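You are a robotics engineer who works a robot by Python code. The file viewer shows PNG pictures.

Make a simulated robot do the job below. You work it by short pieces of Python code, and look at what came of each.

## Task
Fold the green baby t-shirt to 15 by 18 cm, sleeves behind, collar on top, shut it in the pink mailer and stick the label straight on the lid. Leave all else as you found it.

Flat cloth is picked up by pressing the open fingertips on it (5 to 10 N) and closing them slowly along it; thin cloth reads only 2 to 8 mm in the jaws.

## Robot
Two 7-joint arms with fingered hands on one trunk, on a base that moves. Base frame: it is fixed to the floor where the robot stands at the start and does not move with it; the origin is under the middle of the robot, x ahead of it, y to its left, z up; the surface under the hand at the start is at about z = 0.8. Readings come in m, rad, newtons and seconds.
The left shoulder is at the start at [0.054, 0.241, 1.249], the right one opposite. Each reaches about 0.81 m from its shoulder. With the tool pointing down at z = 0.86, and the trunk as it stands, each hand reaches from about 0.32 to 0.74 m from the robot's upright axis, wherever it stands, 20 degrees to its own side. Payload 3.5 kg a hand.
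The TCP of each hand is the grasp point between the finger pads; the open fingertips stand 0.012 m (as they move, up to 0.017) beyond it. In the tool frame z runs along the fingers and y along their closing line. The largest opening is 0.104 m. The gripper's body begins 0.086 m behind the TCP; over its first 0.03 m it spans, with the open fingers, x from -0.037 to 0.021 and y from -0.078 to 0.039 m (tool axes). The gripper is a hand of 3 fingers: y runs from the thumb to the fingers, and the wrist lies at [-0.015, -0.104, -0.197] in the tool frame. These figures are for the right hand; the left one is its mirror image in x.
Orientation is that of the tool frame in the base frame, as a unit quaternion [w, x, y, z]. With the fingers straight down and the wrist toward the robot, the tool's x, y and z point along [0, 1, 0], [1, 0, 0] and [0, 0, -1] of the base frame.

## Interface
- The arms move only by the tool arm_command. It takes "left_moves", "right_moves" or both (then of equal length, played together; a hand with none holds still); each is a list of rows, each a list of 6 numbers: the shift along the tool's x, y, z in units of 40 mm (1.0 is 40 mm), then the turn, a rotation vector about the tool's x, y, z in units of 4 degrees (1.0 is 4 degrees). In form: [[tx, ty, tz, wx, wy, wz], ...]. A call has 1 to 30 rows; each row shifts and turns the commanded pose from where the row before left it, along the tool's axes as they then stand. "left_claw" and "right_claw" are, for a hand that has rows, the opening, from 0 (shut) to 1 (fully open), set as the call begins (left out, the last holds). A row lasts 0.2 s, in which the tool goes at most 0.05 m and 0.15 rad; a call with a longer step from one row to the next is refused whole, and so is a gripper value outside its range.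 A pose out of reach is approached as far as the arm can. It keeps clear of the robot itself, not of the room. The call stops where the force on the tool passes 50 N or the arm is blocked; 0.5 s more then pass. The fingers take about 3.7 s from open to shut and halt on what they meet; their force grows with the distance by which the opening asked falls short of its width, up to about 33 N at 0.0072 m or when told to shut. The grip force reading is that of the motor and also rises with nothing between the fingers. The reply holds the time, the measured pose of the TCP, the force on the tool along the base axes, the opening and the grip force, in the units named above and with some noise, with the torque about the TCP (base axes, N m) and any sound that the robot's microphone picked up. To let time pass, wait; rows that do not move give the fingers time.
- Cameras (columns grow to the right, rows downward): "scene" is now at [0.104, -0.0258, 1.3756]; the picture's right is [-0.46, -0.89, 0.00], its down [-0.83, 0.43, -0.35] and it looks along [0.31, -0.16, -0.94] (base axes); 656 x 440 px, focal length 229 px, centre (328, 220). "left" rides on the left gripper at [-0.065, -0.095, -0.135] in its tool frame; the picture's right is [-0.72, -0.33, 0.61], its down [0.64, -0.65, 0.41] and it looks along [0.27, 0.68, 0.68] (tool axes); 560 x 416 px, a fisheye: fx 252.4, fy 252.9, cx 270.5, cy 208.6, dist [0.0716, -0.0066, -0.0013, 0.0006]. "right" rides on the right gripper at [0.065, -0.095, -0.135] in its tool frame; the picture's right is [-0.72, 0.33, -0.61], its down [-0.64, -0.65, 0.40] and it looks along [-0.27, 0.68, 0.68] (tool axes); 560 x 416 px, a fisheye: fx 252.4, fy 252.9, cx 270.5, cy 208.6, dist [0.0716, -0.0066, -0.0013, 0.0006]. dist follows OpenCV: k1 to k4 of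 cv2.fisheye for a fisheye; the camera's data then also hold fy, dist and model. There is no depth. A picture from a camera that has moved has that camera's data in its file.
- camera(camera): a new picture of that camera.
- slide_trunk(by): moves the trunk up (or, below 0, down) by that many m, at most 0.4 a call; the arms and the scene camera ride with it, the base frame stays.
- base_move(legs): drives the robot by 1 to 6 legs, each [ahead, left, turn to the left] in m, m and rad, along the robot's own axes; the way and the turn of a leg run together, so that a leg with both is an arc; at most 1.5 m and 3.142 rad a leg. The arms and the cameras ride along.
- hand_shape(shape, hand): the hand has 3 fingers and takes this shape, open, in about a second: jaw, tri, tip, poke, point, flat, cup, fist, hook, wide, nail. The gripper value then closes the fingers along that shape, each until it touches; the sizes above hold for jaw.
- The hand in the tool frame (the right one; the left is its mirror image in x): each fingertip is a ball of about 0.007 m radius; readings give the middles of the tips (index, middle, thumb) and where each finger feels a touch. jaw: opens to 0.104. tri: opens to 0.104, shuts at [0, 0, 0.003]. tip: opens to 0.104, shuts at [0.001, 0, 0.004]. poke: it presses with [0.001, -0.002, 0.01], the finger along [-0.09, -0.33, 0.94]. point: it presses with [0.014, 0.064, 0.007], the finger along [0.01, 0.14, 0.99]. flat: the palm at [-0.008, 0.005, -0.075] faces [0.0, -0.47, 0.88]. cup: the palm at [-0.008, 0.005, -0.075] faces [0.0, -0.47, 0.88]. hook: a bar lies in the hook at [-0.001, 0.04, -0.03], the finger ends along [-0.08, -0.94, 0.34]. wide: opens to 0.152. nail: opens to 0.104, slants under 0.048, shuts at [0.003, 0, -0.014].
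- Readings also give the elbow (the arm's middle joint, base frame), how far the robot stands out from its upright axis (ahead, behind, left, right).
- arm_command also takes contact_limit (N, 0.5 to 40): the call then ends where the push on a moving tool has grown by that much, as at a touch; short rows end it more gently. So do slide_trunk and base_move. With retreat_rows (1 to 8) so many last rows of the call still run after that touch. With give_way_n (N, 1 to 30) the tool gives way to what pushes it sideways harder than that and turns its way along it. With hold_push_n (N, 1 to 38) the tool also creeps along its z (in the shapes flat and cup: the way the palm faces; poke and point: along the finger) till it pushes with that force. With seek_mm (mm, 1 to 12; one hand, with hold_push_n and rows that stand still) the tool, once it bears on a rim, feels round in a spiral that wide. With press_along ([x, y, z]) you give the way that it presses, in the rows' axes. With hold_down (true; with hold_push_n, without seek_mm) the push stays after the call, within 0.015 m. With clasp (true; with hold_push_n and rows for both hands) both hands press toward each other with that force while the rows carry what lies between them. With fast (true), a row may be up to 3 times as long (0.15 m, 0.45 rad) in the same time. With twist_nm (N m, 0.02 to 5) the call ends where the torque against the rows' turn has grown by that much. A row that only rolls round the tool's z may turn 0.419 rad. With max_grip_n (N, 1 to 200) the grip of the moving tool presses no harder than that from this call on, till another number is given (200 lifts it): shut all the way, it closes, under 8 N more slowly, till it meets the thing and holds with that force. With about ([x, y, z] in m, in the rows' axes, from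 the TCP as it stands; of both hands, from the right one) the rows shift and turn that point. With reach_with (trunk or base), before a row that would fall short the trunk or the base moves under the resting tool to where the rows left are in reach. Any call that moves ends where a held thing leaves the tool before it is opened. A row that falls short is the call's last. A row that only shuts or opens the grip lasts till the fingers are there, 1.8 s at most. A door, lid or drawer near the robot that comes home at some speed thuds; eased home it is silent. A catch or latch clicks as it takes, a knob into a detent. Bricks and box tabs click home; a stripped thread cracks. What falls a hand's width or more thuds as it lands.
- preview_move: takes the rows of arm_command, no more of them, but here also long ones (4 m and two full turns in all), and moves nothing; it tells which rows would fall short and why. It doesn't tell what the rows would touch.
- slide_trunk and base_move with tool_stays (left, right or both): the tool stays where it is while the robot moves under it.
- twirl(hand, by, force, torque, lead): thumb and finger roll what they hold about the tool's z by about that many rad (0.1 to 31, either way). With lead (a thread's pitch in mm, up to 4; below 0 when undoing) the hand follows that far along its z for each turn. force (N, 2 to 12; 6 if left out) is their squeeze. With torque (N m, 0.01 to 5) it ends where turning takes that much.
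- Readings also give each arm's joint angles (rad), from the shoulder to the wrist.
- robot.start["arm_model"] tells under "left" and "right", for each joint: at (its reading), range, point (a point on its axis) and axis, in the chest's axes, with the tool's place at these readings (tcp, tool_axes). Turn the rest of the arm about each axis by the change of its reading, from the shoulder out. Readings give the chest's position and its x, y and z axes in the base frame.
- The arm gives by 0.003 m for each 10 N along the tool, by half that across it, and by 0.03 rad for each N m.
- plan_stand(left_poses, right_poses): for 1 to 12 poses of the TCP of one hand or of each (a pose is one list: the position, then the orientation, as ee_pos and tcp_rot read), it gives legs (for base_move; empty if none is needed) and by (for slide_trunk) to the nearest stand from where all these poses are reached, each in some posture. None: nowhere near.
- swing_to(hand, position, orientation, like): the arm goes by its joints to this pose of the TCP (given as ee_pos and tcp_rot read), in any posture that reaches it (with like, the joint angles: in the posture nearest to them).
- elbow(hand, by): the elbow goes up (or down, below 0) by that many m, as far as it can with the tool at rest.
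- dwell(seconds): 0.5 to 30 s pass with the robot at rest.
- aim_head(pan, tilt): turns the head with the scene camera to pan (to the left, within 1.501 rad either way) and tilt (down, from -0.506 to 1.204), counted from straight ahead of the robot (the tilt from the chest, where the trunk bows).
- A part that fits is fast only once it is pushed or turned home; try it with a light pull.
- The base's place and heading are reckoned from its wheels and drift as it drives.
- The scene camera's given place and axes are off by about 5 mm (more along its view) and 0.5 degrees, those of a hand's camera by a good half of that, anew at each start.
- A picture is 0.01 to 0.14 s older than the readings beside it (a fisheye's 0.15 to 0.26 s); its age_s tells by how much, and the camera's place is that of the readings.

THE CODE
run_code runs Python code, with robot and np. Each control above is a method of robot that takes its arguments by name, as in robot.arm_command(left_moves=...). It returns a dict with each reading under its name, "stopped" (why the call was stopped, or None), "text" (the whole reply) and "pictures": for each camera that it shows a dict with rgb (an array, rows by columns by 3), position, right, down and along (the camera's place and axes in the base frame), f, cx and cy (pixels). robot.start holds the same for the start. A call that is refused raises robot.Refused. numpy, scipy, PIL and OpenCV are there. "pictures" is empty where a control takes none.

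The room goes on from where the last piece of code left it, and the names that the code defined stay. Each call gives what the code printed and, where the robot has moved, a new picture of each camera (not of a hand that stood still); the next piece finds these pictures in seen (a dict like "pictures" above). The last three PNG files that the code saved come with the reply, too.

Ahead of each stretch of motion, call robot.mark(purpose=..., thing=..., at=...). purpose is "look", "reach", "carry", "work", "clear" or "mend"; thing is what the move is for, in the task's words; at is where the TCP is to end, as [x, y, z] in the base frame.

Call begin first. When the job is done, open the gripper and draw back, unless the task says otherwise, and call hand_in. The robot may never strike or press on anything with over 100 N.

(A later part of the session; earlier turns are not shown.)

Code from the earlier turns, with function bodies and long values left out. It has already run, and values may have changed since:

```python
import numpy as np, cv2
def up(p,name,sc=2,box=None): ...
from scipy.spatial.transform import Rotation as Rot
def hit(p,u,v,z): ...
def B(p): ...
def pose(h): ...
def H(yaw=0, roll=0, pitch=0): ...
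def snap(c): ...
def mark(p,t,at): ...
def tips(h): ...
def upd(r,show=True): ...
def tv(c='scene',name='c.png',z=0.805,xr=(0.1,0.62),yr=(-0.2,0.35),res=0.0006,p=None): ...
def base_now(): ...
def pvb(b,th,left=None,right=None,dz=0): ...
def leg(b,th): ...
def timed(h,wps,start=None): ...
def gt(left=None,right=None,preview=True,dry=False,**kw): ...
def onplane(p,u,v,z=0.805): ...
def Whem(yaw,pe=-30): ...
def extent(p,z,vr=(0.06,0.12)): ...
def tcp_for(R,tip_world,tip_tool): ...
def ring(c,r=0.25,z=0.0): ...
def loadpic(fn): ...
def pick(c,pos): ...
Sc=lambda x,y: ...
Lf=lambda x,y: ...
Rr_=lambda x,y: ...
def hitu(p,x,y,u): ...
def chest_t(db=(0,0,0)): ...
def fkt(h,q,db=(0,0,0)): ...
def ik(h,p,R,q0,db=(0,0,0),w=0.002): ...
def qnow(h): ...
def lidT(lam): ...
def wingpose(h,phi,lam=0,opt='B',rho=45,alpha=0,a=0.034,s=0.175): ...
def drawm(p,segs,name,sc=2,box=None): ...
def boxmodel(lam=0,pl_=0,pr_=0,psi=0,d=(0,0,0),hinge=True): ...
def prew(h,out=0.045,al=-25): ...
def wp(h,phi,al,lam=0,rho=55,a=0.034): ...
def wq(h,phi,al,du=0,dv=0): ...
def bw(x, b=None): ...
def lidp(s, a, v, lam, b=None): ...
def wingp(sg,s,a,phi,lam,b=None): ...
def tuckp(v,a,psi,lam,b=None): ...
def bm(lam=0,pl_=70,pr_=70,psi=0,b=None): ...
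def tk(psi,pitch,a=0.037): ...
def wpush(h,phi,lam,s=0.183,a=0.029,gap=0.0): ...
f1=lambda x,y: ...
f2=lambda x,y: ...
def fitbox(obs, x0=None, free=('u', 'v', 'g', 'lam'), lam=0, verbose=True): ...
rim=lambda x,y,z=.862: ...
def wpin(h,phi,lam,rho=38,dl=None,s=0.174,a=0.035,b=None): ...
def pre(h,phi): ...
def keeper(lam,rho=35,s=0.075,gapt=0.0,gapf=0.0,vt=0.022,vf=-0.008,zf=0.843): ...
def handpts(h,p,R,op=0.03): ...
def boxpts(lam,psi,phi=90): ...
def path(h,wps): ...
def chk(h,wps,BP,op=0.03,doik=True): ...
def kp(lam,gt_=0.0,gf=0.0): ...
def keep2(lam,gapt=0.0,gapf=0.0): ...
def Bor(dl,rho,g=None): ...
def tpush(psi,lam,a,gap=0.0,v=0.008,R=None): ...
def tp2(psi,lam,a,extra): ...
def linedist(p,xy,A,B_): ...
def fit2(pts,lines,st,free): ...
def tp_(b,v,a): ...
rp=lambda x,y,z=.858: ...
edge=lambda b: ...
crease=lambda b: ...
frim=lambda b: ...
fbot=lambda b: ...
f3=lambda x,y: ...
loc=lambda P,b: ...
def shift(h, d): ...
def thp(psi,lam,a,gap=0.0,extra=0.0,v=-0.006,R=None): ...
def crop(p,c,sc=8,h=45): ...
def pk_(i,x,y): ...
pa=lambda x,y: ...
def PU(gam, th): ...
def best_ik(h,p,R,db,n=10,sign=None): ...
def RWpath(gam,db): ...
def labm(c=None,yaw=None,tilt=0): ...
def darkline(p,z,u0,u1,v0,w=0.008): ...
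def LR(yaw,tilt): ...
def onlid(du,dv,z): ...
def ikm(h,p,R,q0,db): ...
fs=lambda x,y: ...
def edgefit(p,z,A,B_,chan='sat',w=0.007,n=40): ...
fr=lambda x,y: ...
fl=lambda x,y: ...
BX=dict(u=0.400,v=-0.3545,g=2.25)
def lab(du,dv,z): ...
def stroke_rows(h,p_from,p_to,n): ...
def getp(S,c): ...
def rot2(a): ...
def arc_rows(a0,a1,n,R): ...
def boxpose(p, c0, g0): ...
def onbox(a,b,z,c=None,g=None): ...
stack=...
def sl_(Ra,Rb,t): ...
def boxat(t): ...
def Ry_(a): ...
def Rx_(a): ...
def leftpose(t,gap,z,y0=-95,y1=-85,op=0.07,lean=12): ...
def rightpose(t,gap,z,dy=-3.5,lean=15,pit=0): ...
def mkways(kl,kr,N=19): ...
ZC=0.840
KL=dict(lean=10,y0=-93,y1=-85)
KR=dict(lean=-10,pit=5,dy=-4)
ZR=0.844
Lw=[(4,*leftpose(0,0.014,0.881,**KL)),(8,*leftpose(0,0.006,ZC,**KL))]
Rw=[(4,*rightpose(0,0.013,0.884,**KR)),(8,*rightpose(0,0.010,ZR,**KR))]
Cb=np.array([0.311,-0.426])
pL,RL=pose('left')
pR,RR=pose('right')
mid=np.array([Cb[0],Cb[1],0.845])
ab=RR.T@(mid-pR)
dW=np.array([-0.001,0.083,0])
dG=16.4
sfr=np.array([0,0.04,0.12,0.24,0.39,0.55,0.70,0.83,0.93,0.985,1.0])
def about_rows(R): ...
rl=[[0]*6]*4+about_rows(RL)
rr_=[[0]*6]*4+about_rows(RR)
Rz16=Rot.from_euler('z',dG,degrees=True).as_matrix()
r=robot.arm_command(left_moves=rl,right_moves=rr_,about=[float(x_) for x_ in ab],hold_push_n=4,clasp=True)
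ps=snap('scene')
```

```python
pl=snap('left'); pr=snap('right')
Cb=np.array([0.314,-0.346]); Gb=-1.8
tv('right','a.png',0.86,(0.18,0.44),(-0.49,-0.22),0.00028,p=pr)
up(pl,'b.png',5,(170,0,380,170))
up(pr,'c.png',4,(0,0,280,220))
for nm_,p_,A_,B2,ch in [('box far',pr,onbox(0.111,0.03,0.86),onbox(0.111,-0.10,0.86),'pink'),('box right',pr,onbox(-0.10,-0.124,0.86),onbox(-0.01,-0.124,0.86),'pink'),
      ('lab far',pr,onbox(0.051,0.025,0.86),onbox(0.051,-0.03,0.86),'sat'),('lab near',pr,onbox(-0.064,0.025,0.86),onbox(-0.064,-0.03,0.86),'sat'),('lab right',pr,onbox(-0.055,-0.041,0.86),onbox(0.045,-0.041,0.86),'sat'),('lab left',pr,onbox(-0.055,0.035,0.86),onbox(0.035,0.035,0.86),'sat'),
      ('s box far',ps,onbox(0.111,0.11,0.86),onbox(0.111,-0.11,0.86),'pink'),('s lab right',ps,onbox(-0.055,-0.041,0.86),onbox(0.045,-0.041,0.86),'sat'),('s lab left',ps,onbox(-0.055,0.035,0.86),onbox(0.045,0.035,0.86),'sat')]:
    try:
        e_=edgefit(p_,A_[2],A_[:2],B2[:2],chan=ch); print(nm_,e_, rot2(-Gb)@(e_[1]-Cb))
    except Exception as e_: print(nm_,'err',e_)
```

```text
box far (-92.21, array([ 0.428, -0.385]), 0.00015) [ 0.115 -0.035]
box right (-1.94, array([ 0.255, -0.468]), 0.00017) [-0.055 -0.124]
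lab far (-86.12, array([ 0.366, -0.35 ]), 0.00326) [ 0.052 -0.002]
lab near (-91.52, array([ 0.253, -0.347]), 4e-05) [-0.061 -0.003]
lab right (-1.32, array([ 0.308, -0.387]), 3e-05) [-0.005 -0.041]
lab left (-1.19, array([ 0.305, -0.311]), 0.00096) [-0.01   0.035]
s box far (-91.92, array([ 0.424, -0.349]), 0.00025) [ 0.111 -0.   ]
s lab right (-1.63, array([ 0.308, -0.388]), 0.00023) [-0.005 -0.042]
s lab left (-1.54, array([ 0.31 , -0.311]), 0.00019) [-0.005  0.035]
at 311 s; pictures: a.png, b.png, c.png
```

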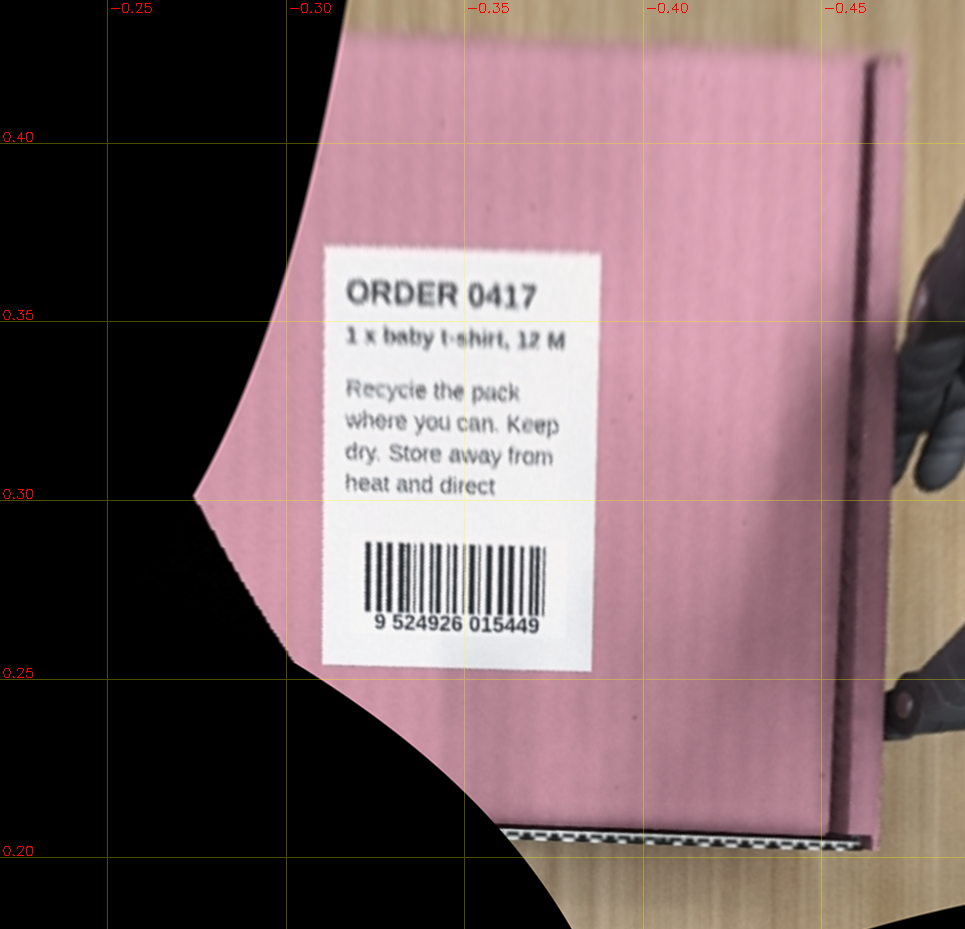

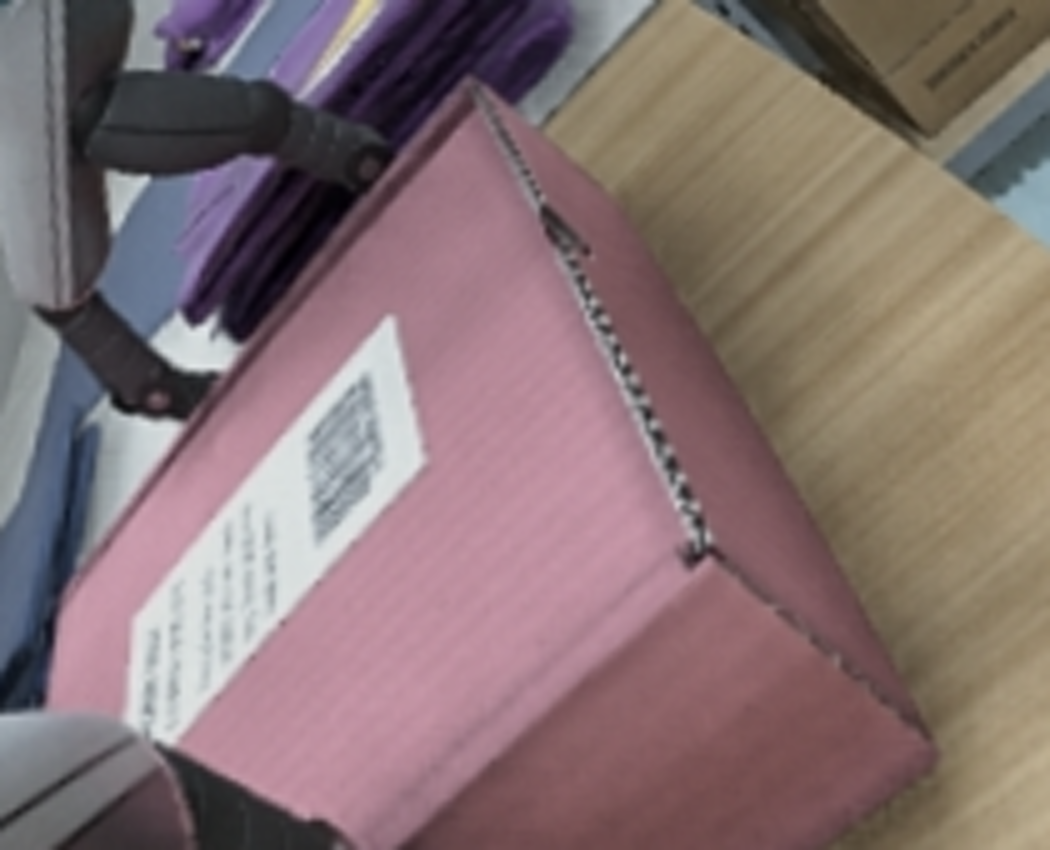

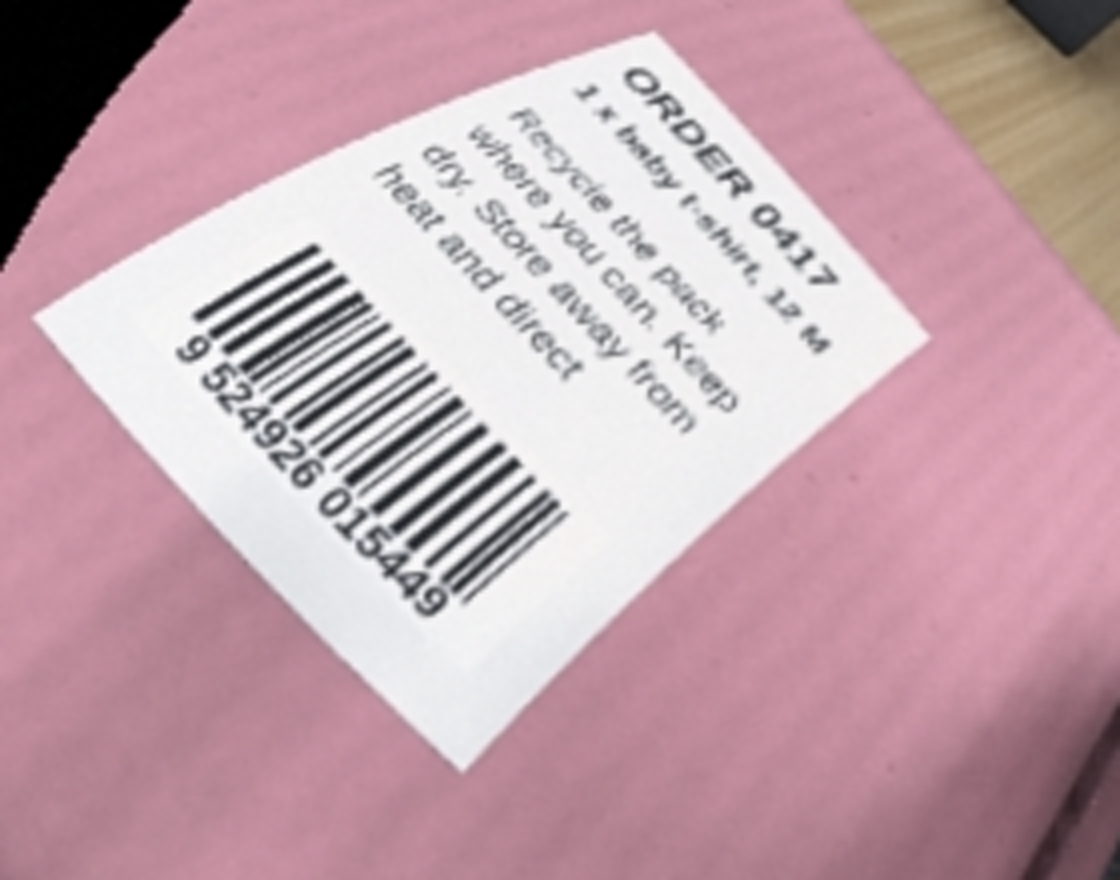

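```python
def tri2(pa,uva,pb,uvb):
    oa=np.array(pa['position']); ob_=np.array(pb['position'])
    ha=hit(pa,uva,0.86) if True else None; hb=hit(pb,uvb,0.86)
    da=(ha-oa)/np.linalg.norm(ha-oa); db_=(hb-ob_)/np.linalg.norm(hb-ob_)
    t_=np.linalg.lstsq(np.c_[da,-db_],ob_-oa,rcond=None)[0]
    A_=oa+t_[0]*da; B2=ob_+t_[1]*db_
    return (A_+B2)/2, np.linalg.norm(A_-B2)
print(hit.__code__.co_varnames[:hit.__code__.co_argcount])
np.set_printoptions(precision=4)
for nm_,a_,b2_ in [('near-left',(33,317),(427,461)),('near-right',(463,772),(391,315)),('far-right',(930,338),(135,617))]:
    try: print(nm_,tri2(pr,(a_[0]/4-0.5,a_[1]/4-0.5),pl,(b2_[0]/5+170-0.5,b2_[1]/5-0.5)))
    except Exception as e_: print('err',e_)
np.set_printoptions(precision=3)
pL,RL=pose('left'); pR,RR=pose('right')
Lw=[(2,pL+[0,0.018,0.004],RL),(5,pL+[0.005,0.05,0.06],RL),(10,np.array([0.31,-0.03,0.97]),H(-77,0,0)@Ry_(10))]
Rw=[(2,pR+[0.002,-0.016,0.004],RR),(5,pR+[0.01,-0.035,0.06],RR),(10,np.array([0.32,-0.56,0.98]),H(-15,0,0)@Ry_(-10)@Rx_(5))]
hinge=onbox(0.11,0,0); BX.update(u=hinge[0],v=hinge[1],g=Gb); BPn=boxpts(90,90)
chk('left',Lw,BPn,op=0.09); chk('right',Rw,np.vstack([BPn,stack]),op=0.08)
try: gt(left=Lw,right=Rw,dry=True)
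except (SystemExit,AssertionError) as e_: print('exit',e_)
```

```text
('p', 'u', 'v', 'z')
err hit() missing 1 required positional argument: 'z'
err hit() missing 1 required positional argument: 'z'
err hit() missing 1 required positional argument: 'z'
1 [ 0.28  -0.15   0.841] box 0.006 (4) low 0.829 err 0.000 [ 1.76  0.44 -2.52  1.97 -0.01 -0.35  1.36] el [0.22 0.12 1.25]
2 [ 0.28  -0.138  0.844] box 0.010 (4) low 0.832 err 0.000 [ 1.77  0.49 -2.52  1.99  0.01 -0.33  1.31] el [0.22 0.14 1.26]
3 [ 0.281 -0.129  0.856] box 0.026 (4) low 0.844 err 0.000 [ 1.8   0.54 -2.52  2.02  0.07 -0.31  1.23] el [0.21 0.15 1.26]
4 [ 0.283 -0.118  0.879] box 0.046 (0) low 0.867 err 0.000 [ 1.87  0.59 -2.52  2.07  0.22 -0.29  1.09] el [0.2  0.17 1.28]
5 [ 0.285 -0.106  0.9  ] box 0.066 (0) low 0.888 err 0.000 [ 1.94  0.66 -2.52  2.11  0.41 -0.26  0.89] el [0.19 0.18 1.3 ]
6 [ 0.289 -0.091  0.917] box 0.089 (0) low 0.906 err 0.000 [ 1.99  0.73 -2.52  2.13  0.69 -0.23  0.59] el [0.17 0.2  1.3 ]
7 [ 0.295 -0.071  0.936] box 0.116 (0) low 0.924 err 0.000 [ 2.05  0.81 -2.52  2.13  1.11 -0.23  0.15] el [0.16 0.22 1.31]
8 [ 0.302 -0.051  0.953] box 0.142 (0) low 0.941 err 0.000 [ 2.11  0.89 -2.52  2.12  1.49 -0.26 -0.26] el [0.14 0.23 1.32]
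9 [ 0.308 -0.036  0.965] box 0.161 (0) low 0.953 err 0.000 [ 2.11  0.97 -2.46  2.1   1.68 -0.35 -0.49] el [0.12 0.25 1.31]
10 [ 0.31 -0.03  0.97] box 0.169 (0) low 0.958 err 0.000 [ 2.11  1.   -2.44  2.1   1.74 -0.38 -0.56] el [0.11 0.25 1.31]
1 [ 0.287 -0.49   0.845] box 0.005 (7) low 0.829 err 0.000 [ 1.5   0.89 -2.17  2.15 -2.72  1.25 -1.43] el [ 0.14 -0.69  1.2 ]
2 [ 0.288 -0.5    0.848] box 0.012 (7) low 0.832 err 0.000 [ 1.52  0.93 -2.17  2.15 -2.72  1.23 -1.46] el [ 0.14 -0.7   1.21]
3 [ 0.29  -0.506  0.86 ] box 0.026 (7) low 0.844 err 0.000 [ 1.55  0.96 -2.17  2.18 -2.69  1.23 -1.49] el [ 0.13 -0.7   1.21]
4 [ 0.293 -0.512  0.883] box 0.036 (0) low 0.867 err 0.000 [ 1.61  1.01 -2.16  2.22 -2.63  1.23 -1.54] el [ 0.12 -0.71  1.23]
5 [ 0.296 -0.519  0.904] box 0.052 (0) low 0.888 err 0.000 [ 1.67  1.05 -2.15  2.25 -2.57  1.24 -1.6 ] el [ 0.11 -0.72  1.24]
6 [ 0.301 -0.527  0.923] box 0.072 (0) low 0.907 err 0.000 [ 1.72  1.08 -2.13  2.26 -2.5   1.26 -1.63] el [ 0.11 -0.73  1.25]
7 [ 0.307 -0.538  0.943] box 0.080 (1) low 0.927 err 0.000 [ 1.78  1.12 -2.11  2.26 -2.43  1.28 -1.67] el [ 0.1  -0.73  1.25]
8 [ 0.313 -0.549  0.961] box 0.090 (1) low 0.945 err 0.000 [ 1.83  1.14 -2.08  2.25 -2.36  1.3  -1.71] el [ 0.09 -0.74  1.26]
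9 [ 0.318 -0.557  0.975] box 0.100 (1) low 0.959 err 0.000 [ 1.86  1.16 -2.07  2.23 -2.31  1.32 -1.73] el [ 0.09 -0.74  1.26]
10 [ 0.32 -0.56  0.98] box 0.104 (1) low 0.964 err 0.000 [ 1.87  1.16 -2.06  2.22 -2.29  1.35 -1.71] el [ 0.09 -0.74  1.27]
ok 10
at 311 s; pictures: scene
```

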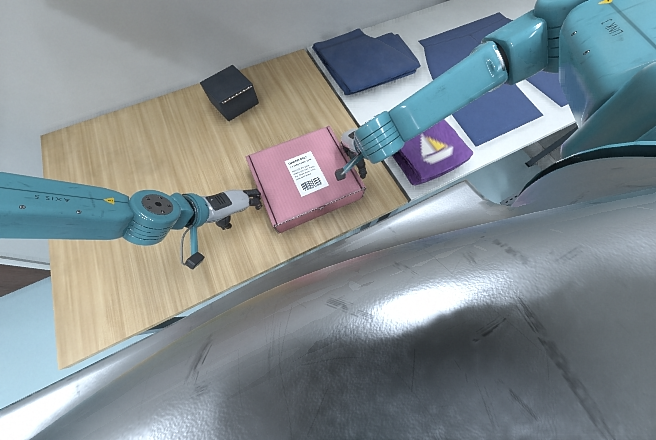

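```python
def tri2(pa,uva,pb,uvb):
    oa=np.array(pa['position']); ob_=np.array(pb['position'])
    ha=np.array(hit(pa,uva[0],uva[1],0.86)); hb=np.array(hit(pb,uvb[0],uvb[1],0.86))
    da=(ha-oa)/np.linalg.norm(ha-oa); db_=(hb-ob_)/np.linalg.norm(hb-ob_)
    t_=np.linalg.lstsq(np.c_[da,-db_],ob_-oa,rcond=None)[0]
    A_=oa+t_[0]*da; B2=ob_+t_[1]*db_
    return (A_+B2)/2, round(float(np.linalg.norm(A_-B2)),4)
np.set_printoptions(precision=4)
for nm_,a_,b2_ in [('near-left',(33,317),(427,461)),('near-right',(463,772),(391,315)),('far-right',(930,338),(135,617))]:
    print(nm_,tri2(pr,(a_[0]/4-0.5,a_[1]/4-0.5),pl,(b2_[0]/5+170-0.5,b2_[1]/5-0.5)))
print('box front right corner',tri2(pr,(197,374),pl,(470/5+170-0.5,78/5-0.5)))
np.set_printoptions(precision=3)
tv('left','a.png',0.86,(0.18,0.44),(-0.49,-0.22),0.00028,p=pl)
```

```text
near-left (array([ 0.2513, -0.3111,  0.8595]), 0.0058)
near-right (array([ 0.25  , -0.3857,  0.859 ]), 0.0048)
far-right (array([ 0.36  , -0.3884,  0.8632]), 0.0052)
box front right corner (array([ 0.2005, -0.4643,  0.8605]), 0.0048)
at 311 s; pictures: a.png
```

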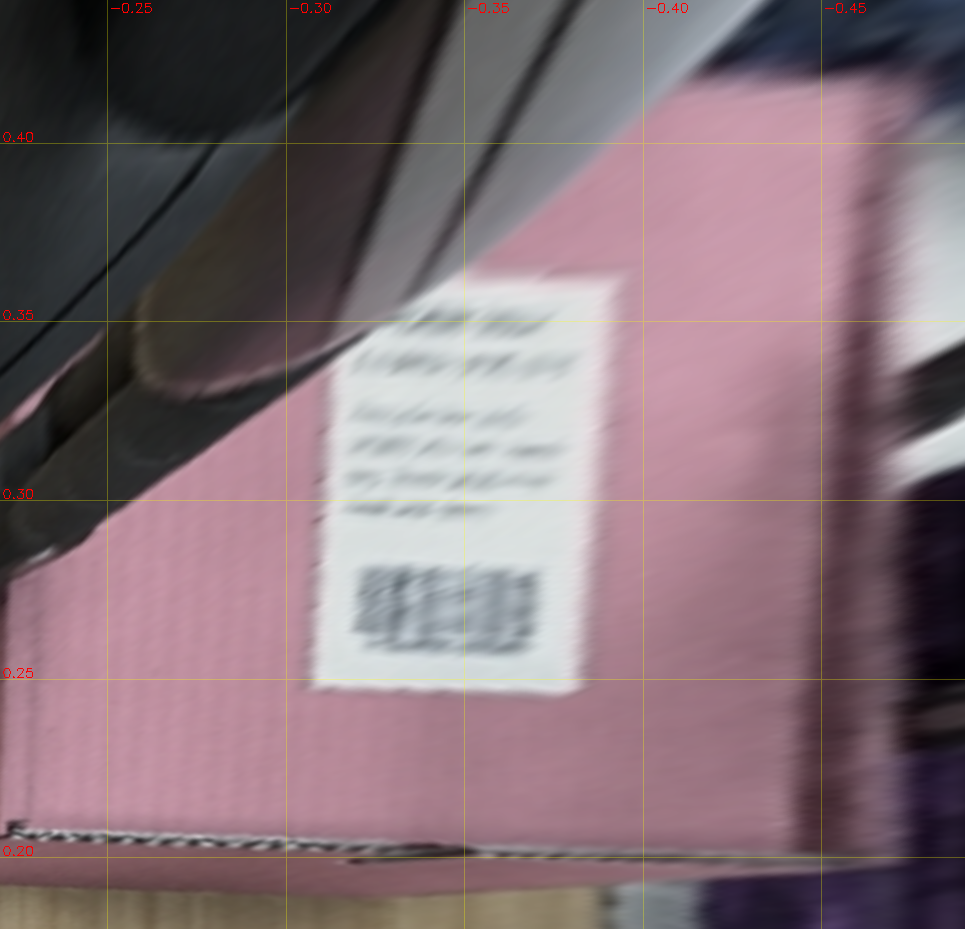

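```python
Lw=[(2,pL+[0,0.024,0.004],RL),(5,pL+[0.005,0.06,0.06],RL),(10,np.array([0.31,-0.03,0.97]),H(-77,0,0)@Ry_(10))]
Rw=[(2,pR+[0.002,-0.018,0.004],RR),(5,pR+[0.01,-0.037,0.06],RR),(10,np.array([0.32,-0.57,0.99]),H(-15,0,0)@Ry_(-10)@Rx_(5))]
mark('clear','pink mailer',Rw[-1][1])
r=gt(left=Lw,right=Rw,left_claw=1.0,right_claw=1.0)
ps=snap('scene'); pl=snap('left'); pr=snap('right')
tv('scene','a.png',0.86,(0.10,0.80),(-0.72,-0.10),0.0007,p=ps)
up(pl,'b.png',2); up(pr,'c.png',2)
for nm_,p_,A_,B2,ch in [('box far',ps,onbox(0.111,0.11,0.86),onbox(0.111,-0.06,0.86),'pink'),('box left',ps,onbox(-0.09,0.124,0.86),onbox(0.09,0.124,0.86),'pink'),('lab right',ps,onbox(-0.055,-0.041,0.86),onbox(0.045,-0.041,0.86),'sat'),('lab left',ps,onbox(-0.055,0.035,0.86),onbox(0.045,0.035,0.86),'sat')]:
    try:
        e_=edgefit(p_,A_[2],A_[:2],B2[:2],chan=ch); print(nm_,e_, rot2(-Gb)@(e_[1]-Cb))
    except Exception as e_: print(nm_,'err',e_)
```

```text
t 313.0 stopped None
  left [ 0.31  -0.03   0.971] z [ 0.17  0.04 -0.98] y [ 0.23 -0.97 -0.  ] F [-0.8  0.2  0.1] w 0.0968 g 0.0 el [0.114 0.253 1.31 ]
  right [ 0.32 -0.57  0.99] z [-0.12 -0.14 -0.98] y [ 0.96 -0.27 -0.08] F [-0.   1.4 -0.7] w 0.1009 g 0.0 el [ 0.076 -0.741  1.268]
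box far (-91.98, array([ 0.425, -0.325]), 0.00035) [0.111 0.025]
box left (-2.12, array([ 0.318, -0.22 ]), 0.00017) [0.    0.126]
lab right (-1.49, array([ 0.308, -0.388]), 0.00031) [-0.005 -0.042]
lab left (-1.59, array([ 0.31 , -0.311]), 0.00024) [-0.005  0.035]
at 314 s; pictures: scene, right, left, a.png, b.png, c.png
```

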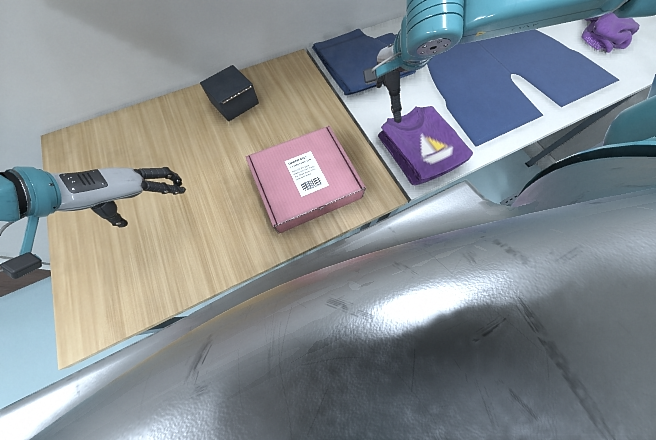

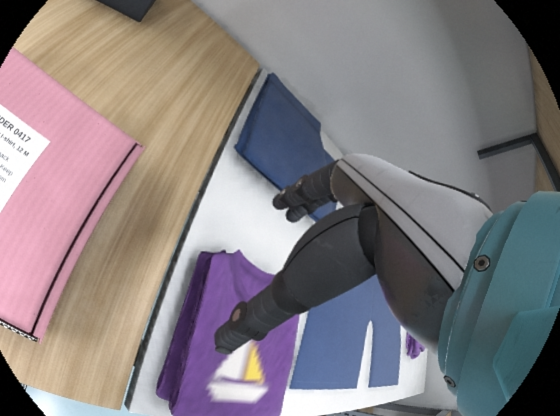

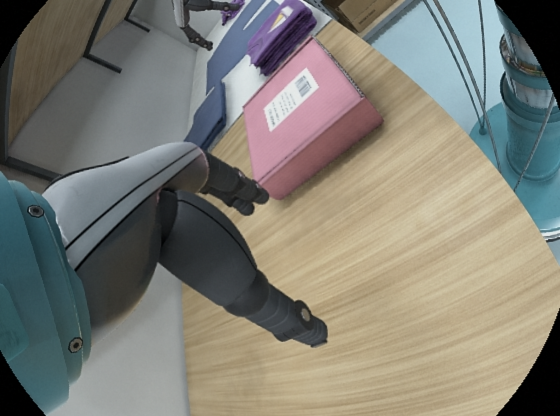

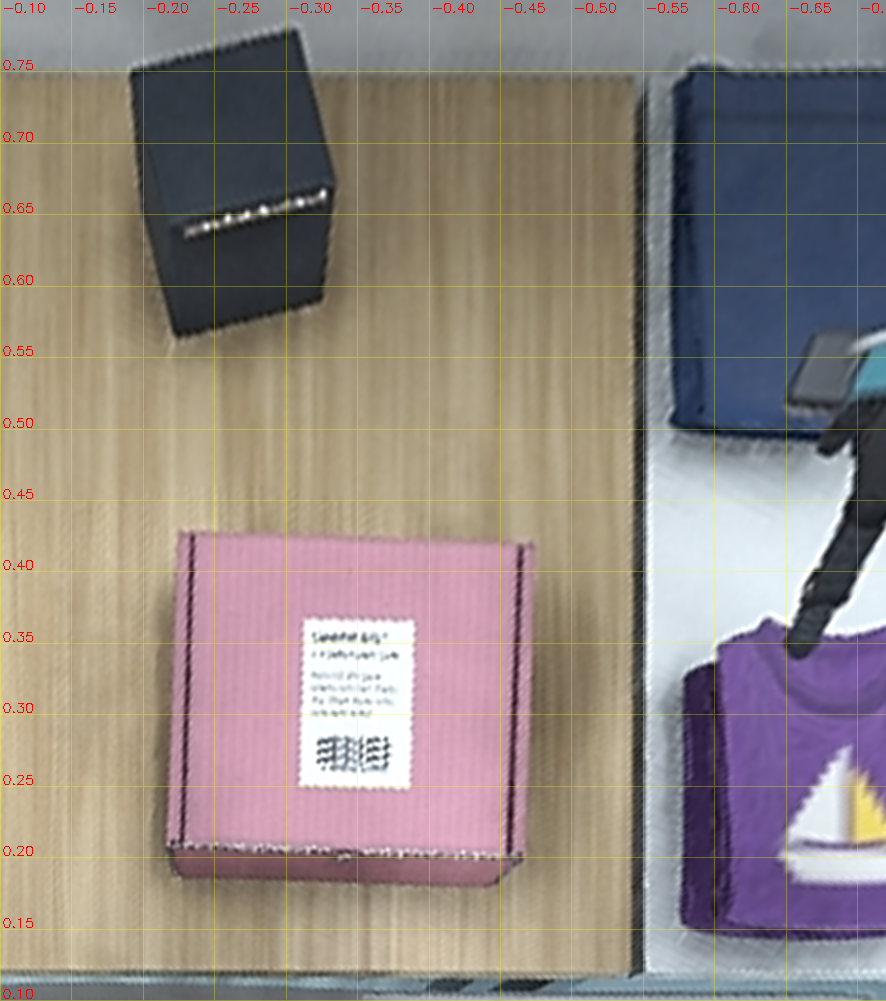

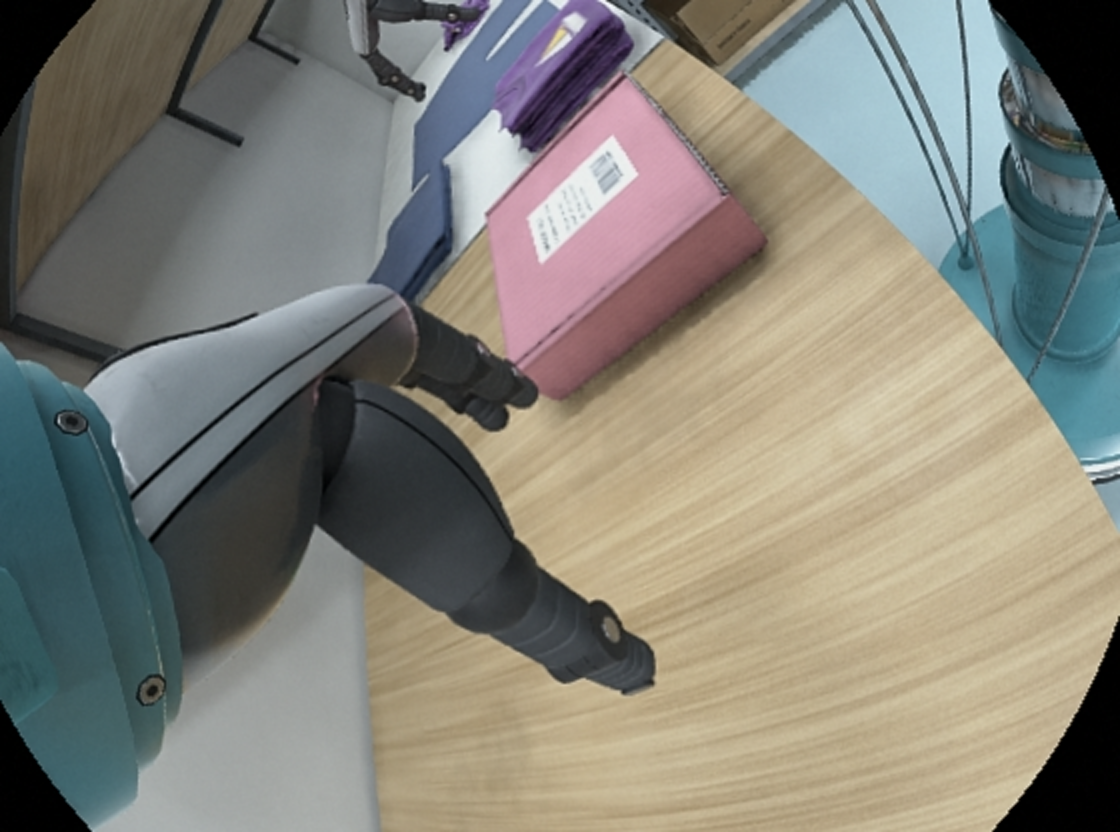

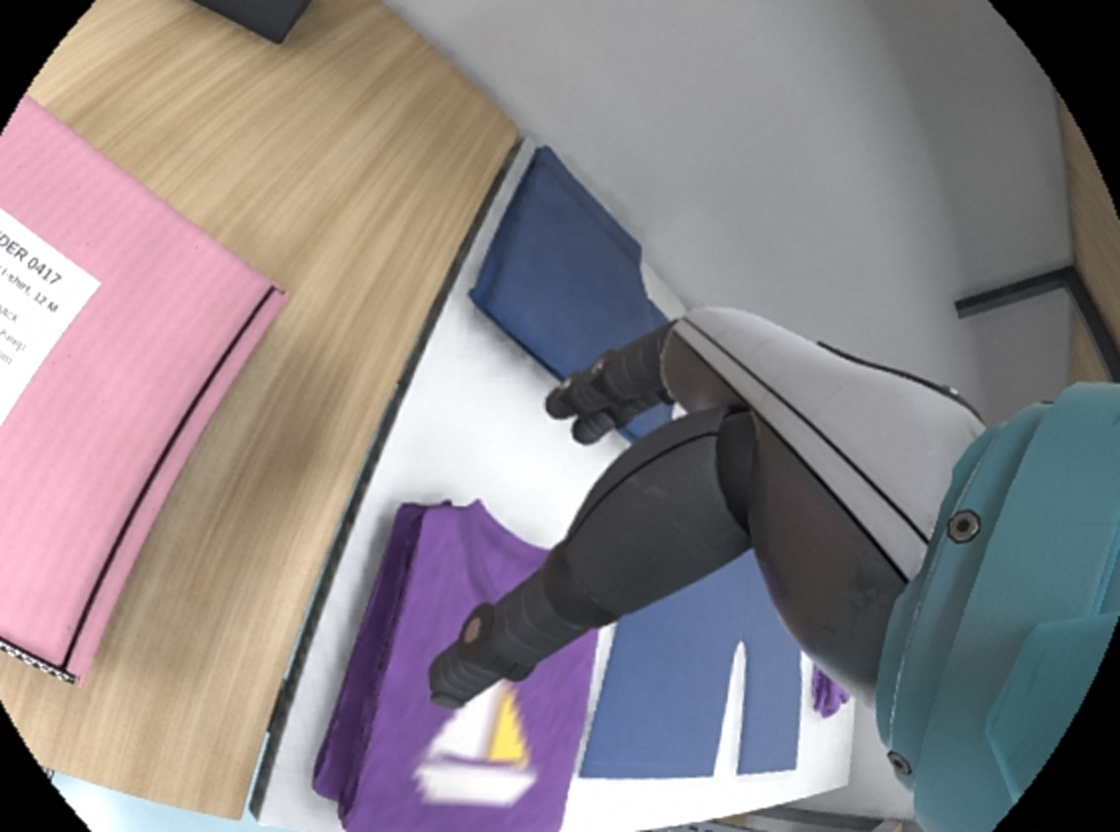

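Request:
hand_in()

```text
Handed in.
```

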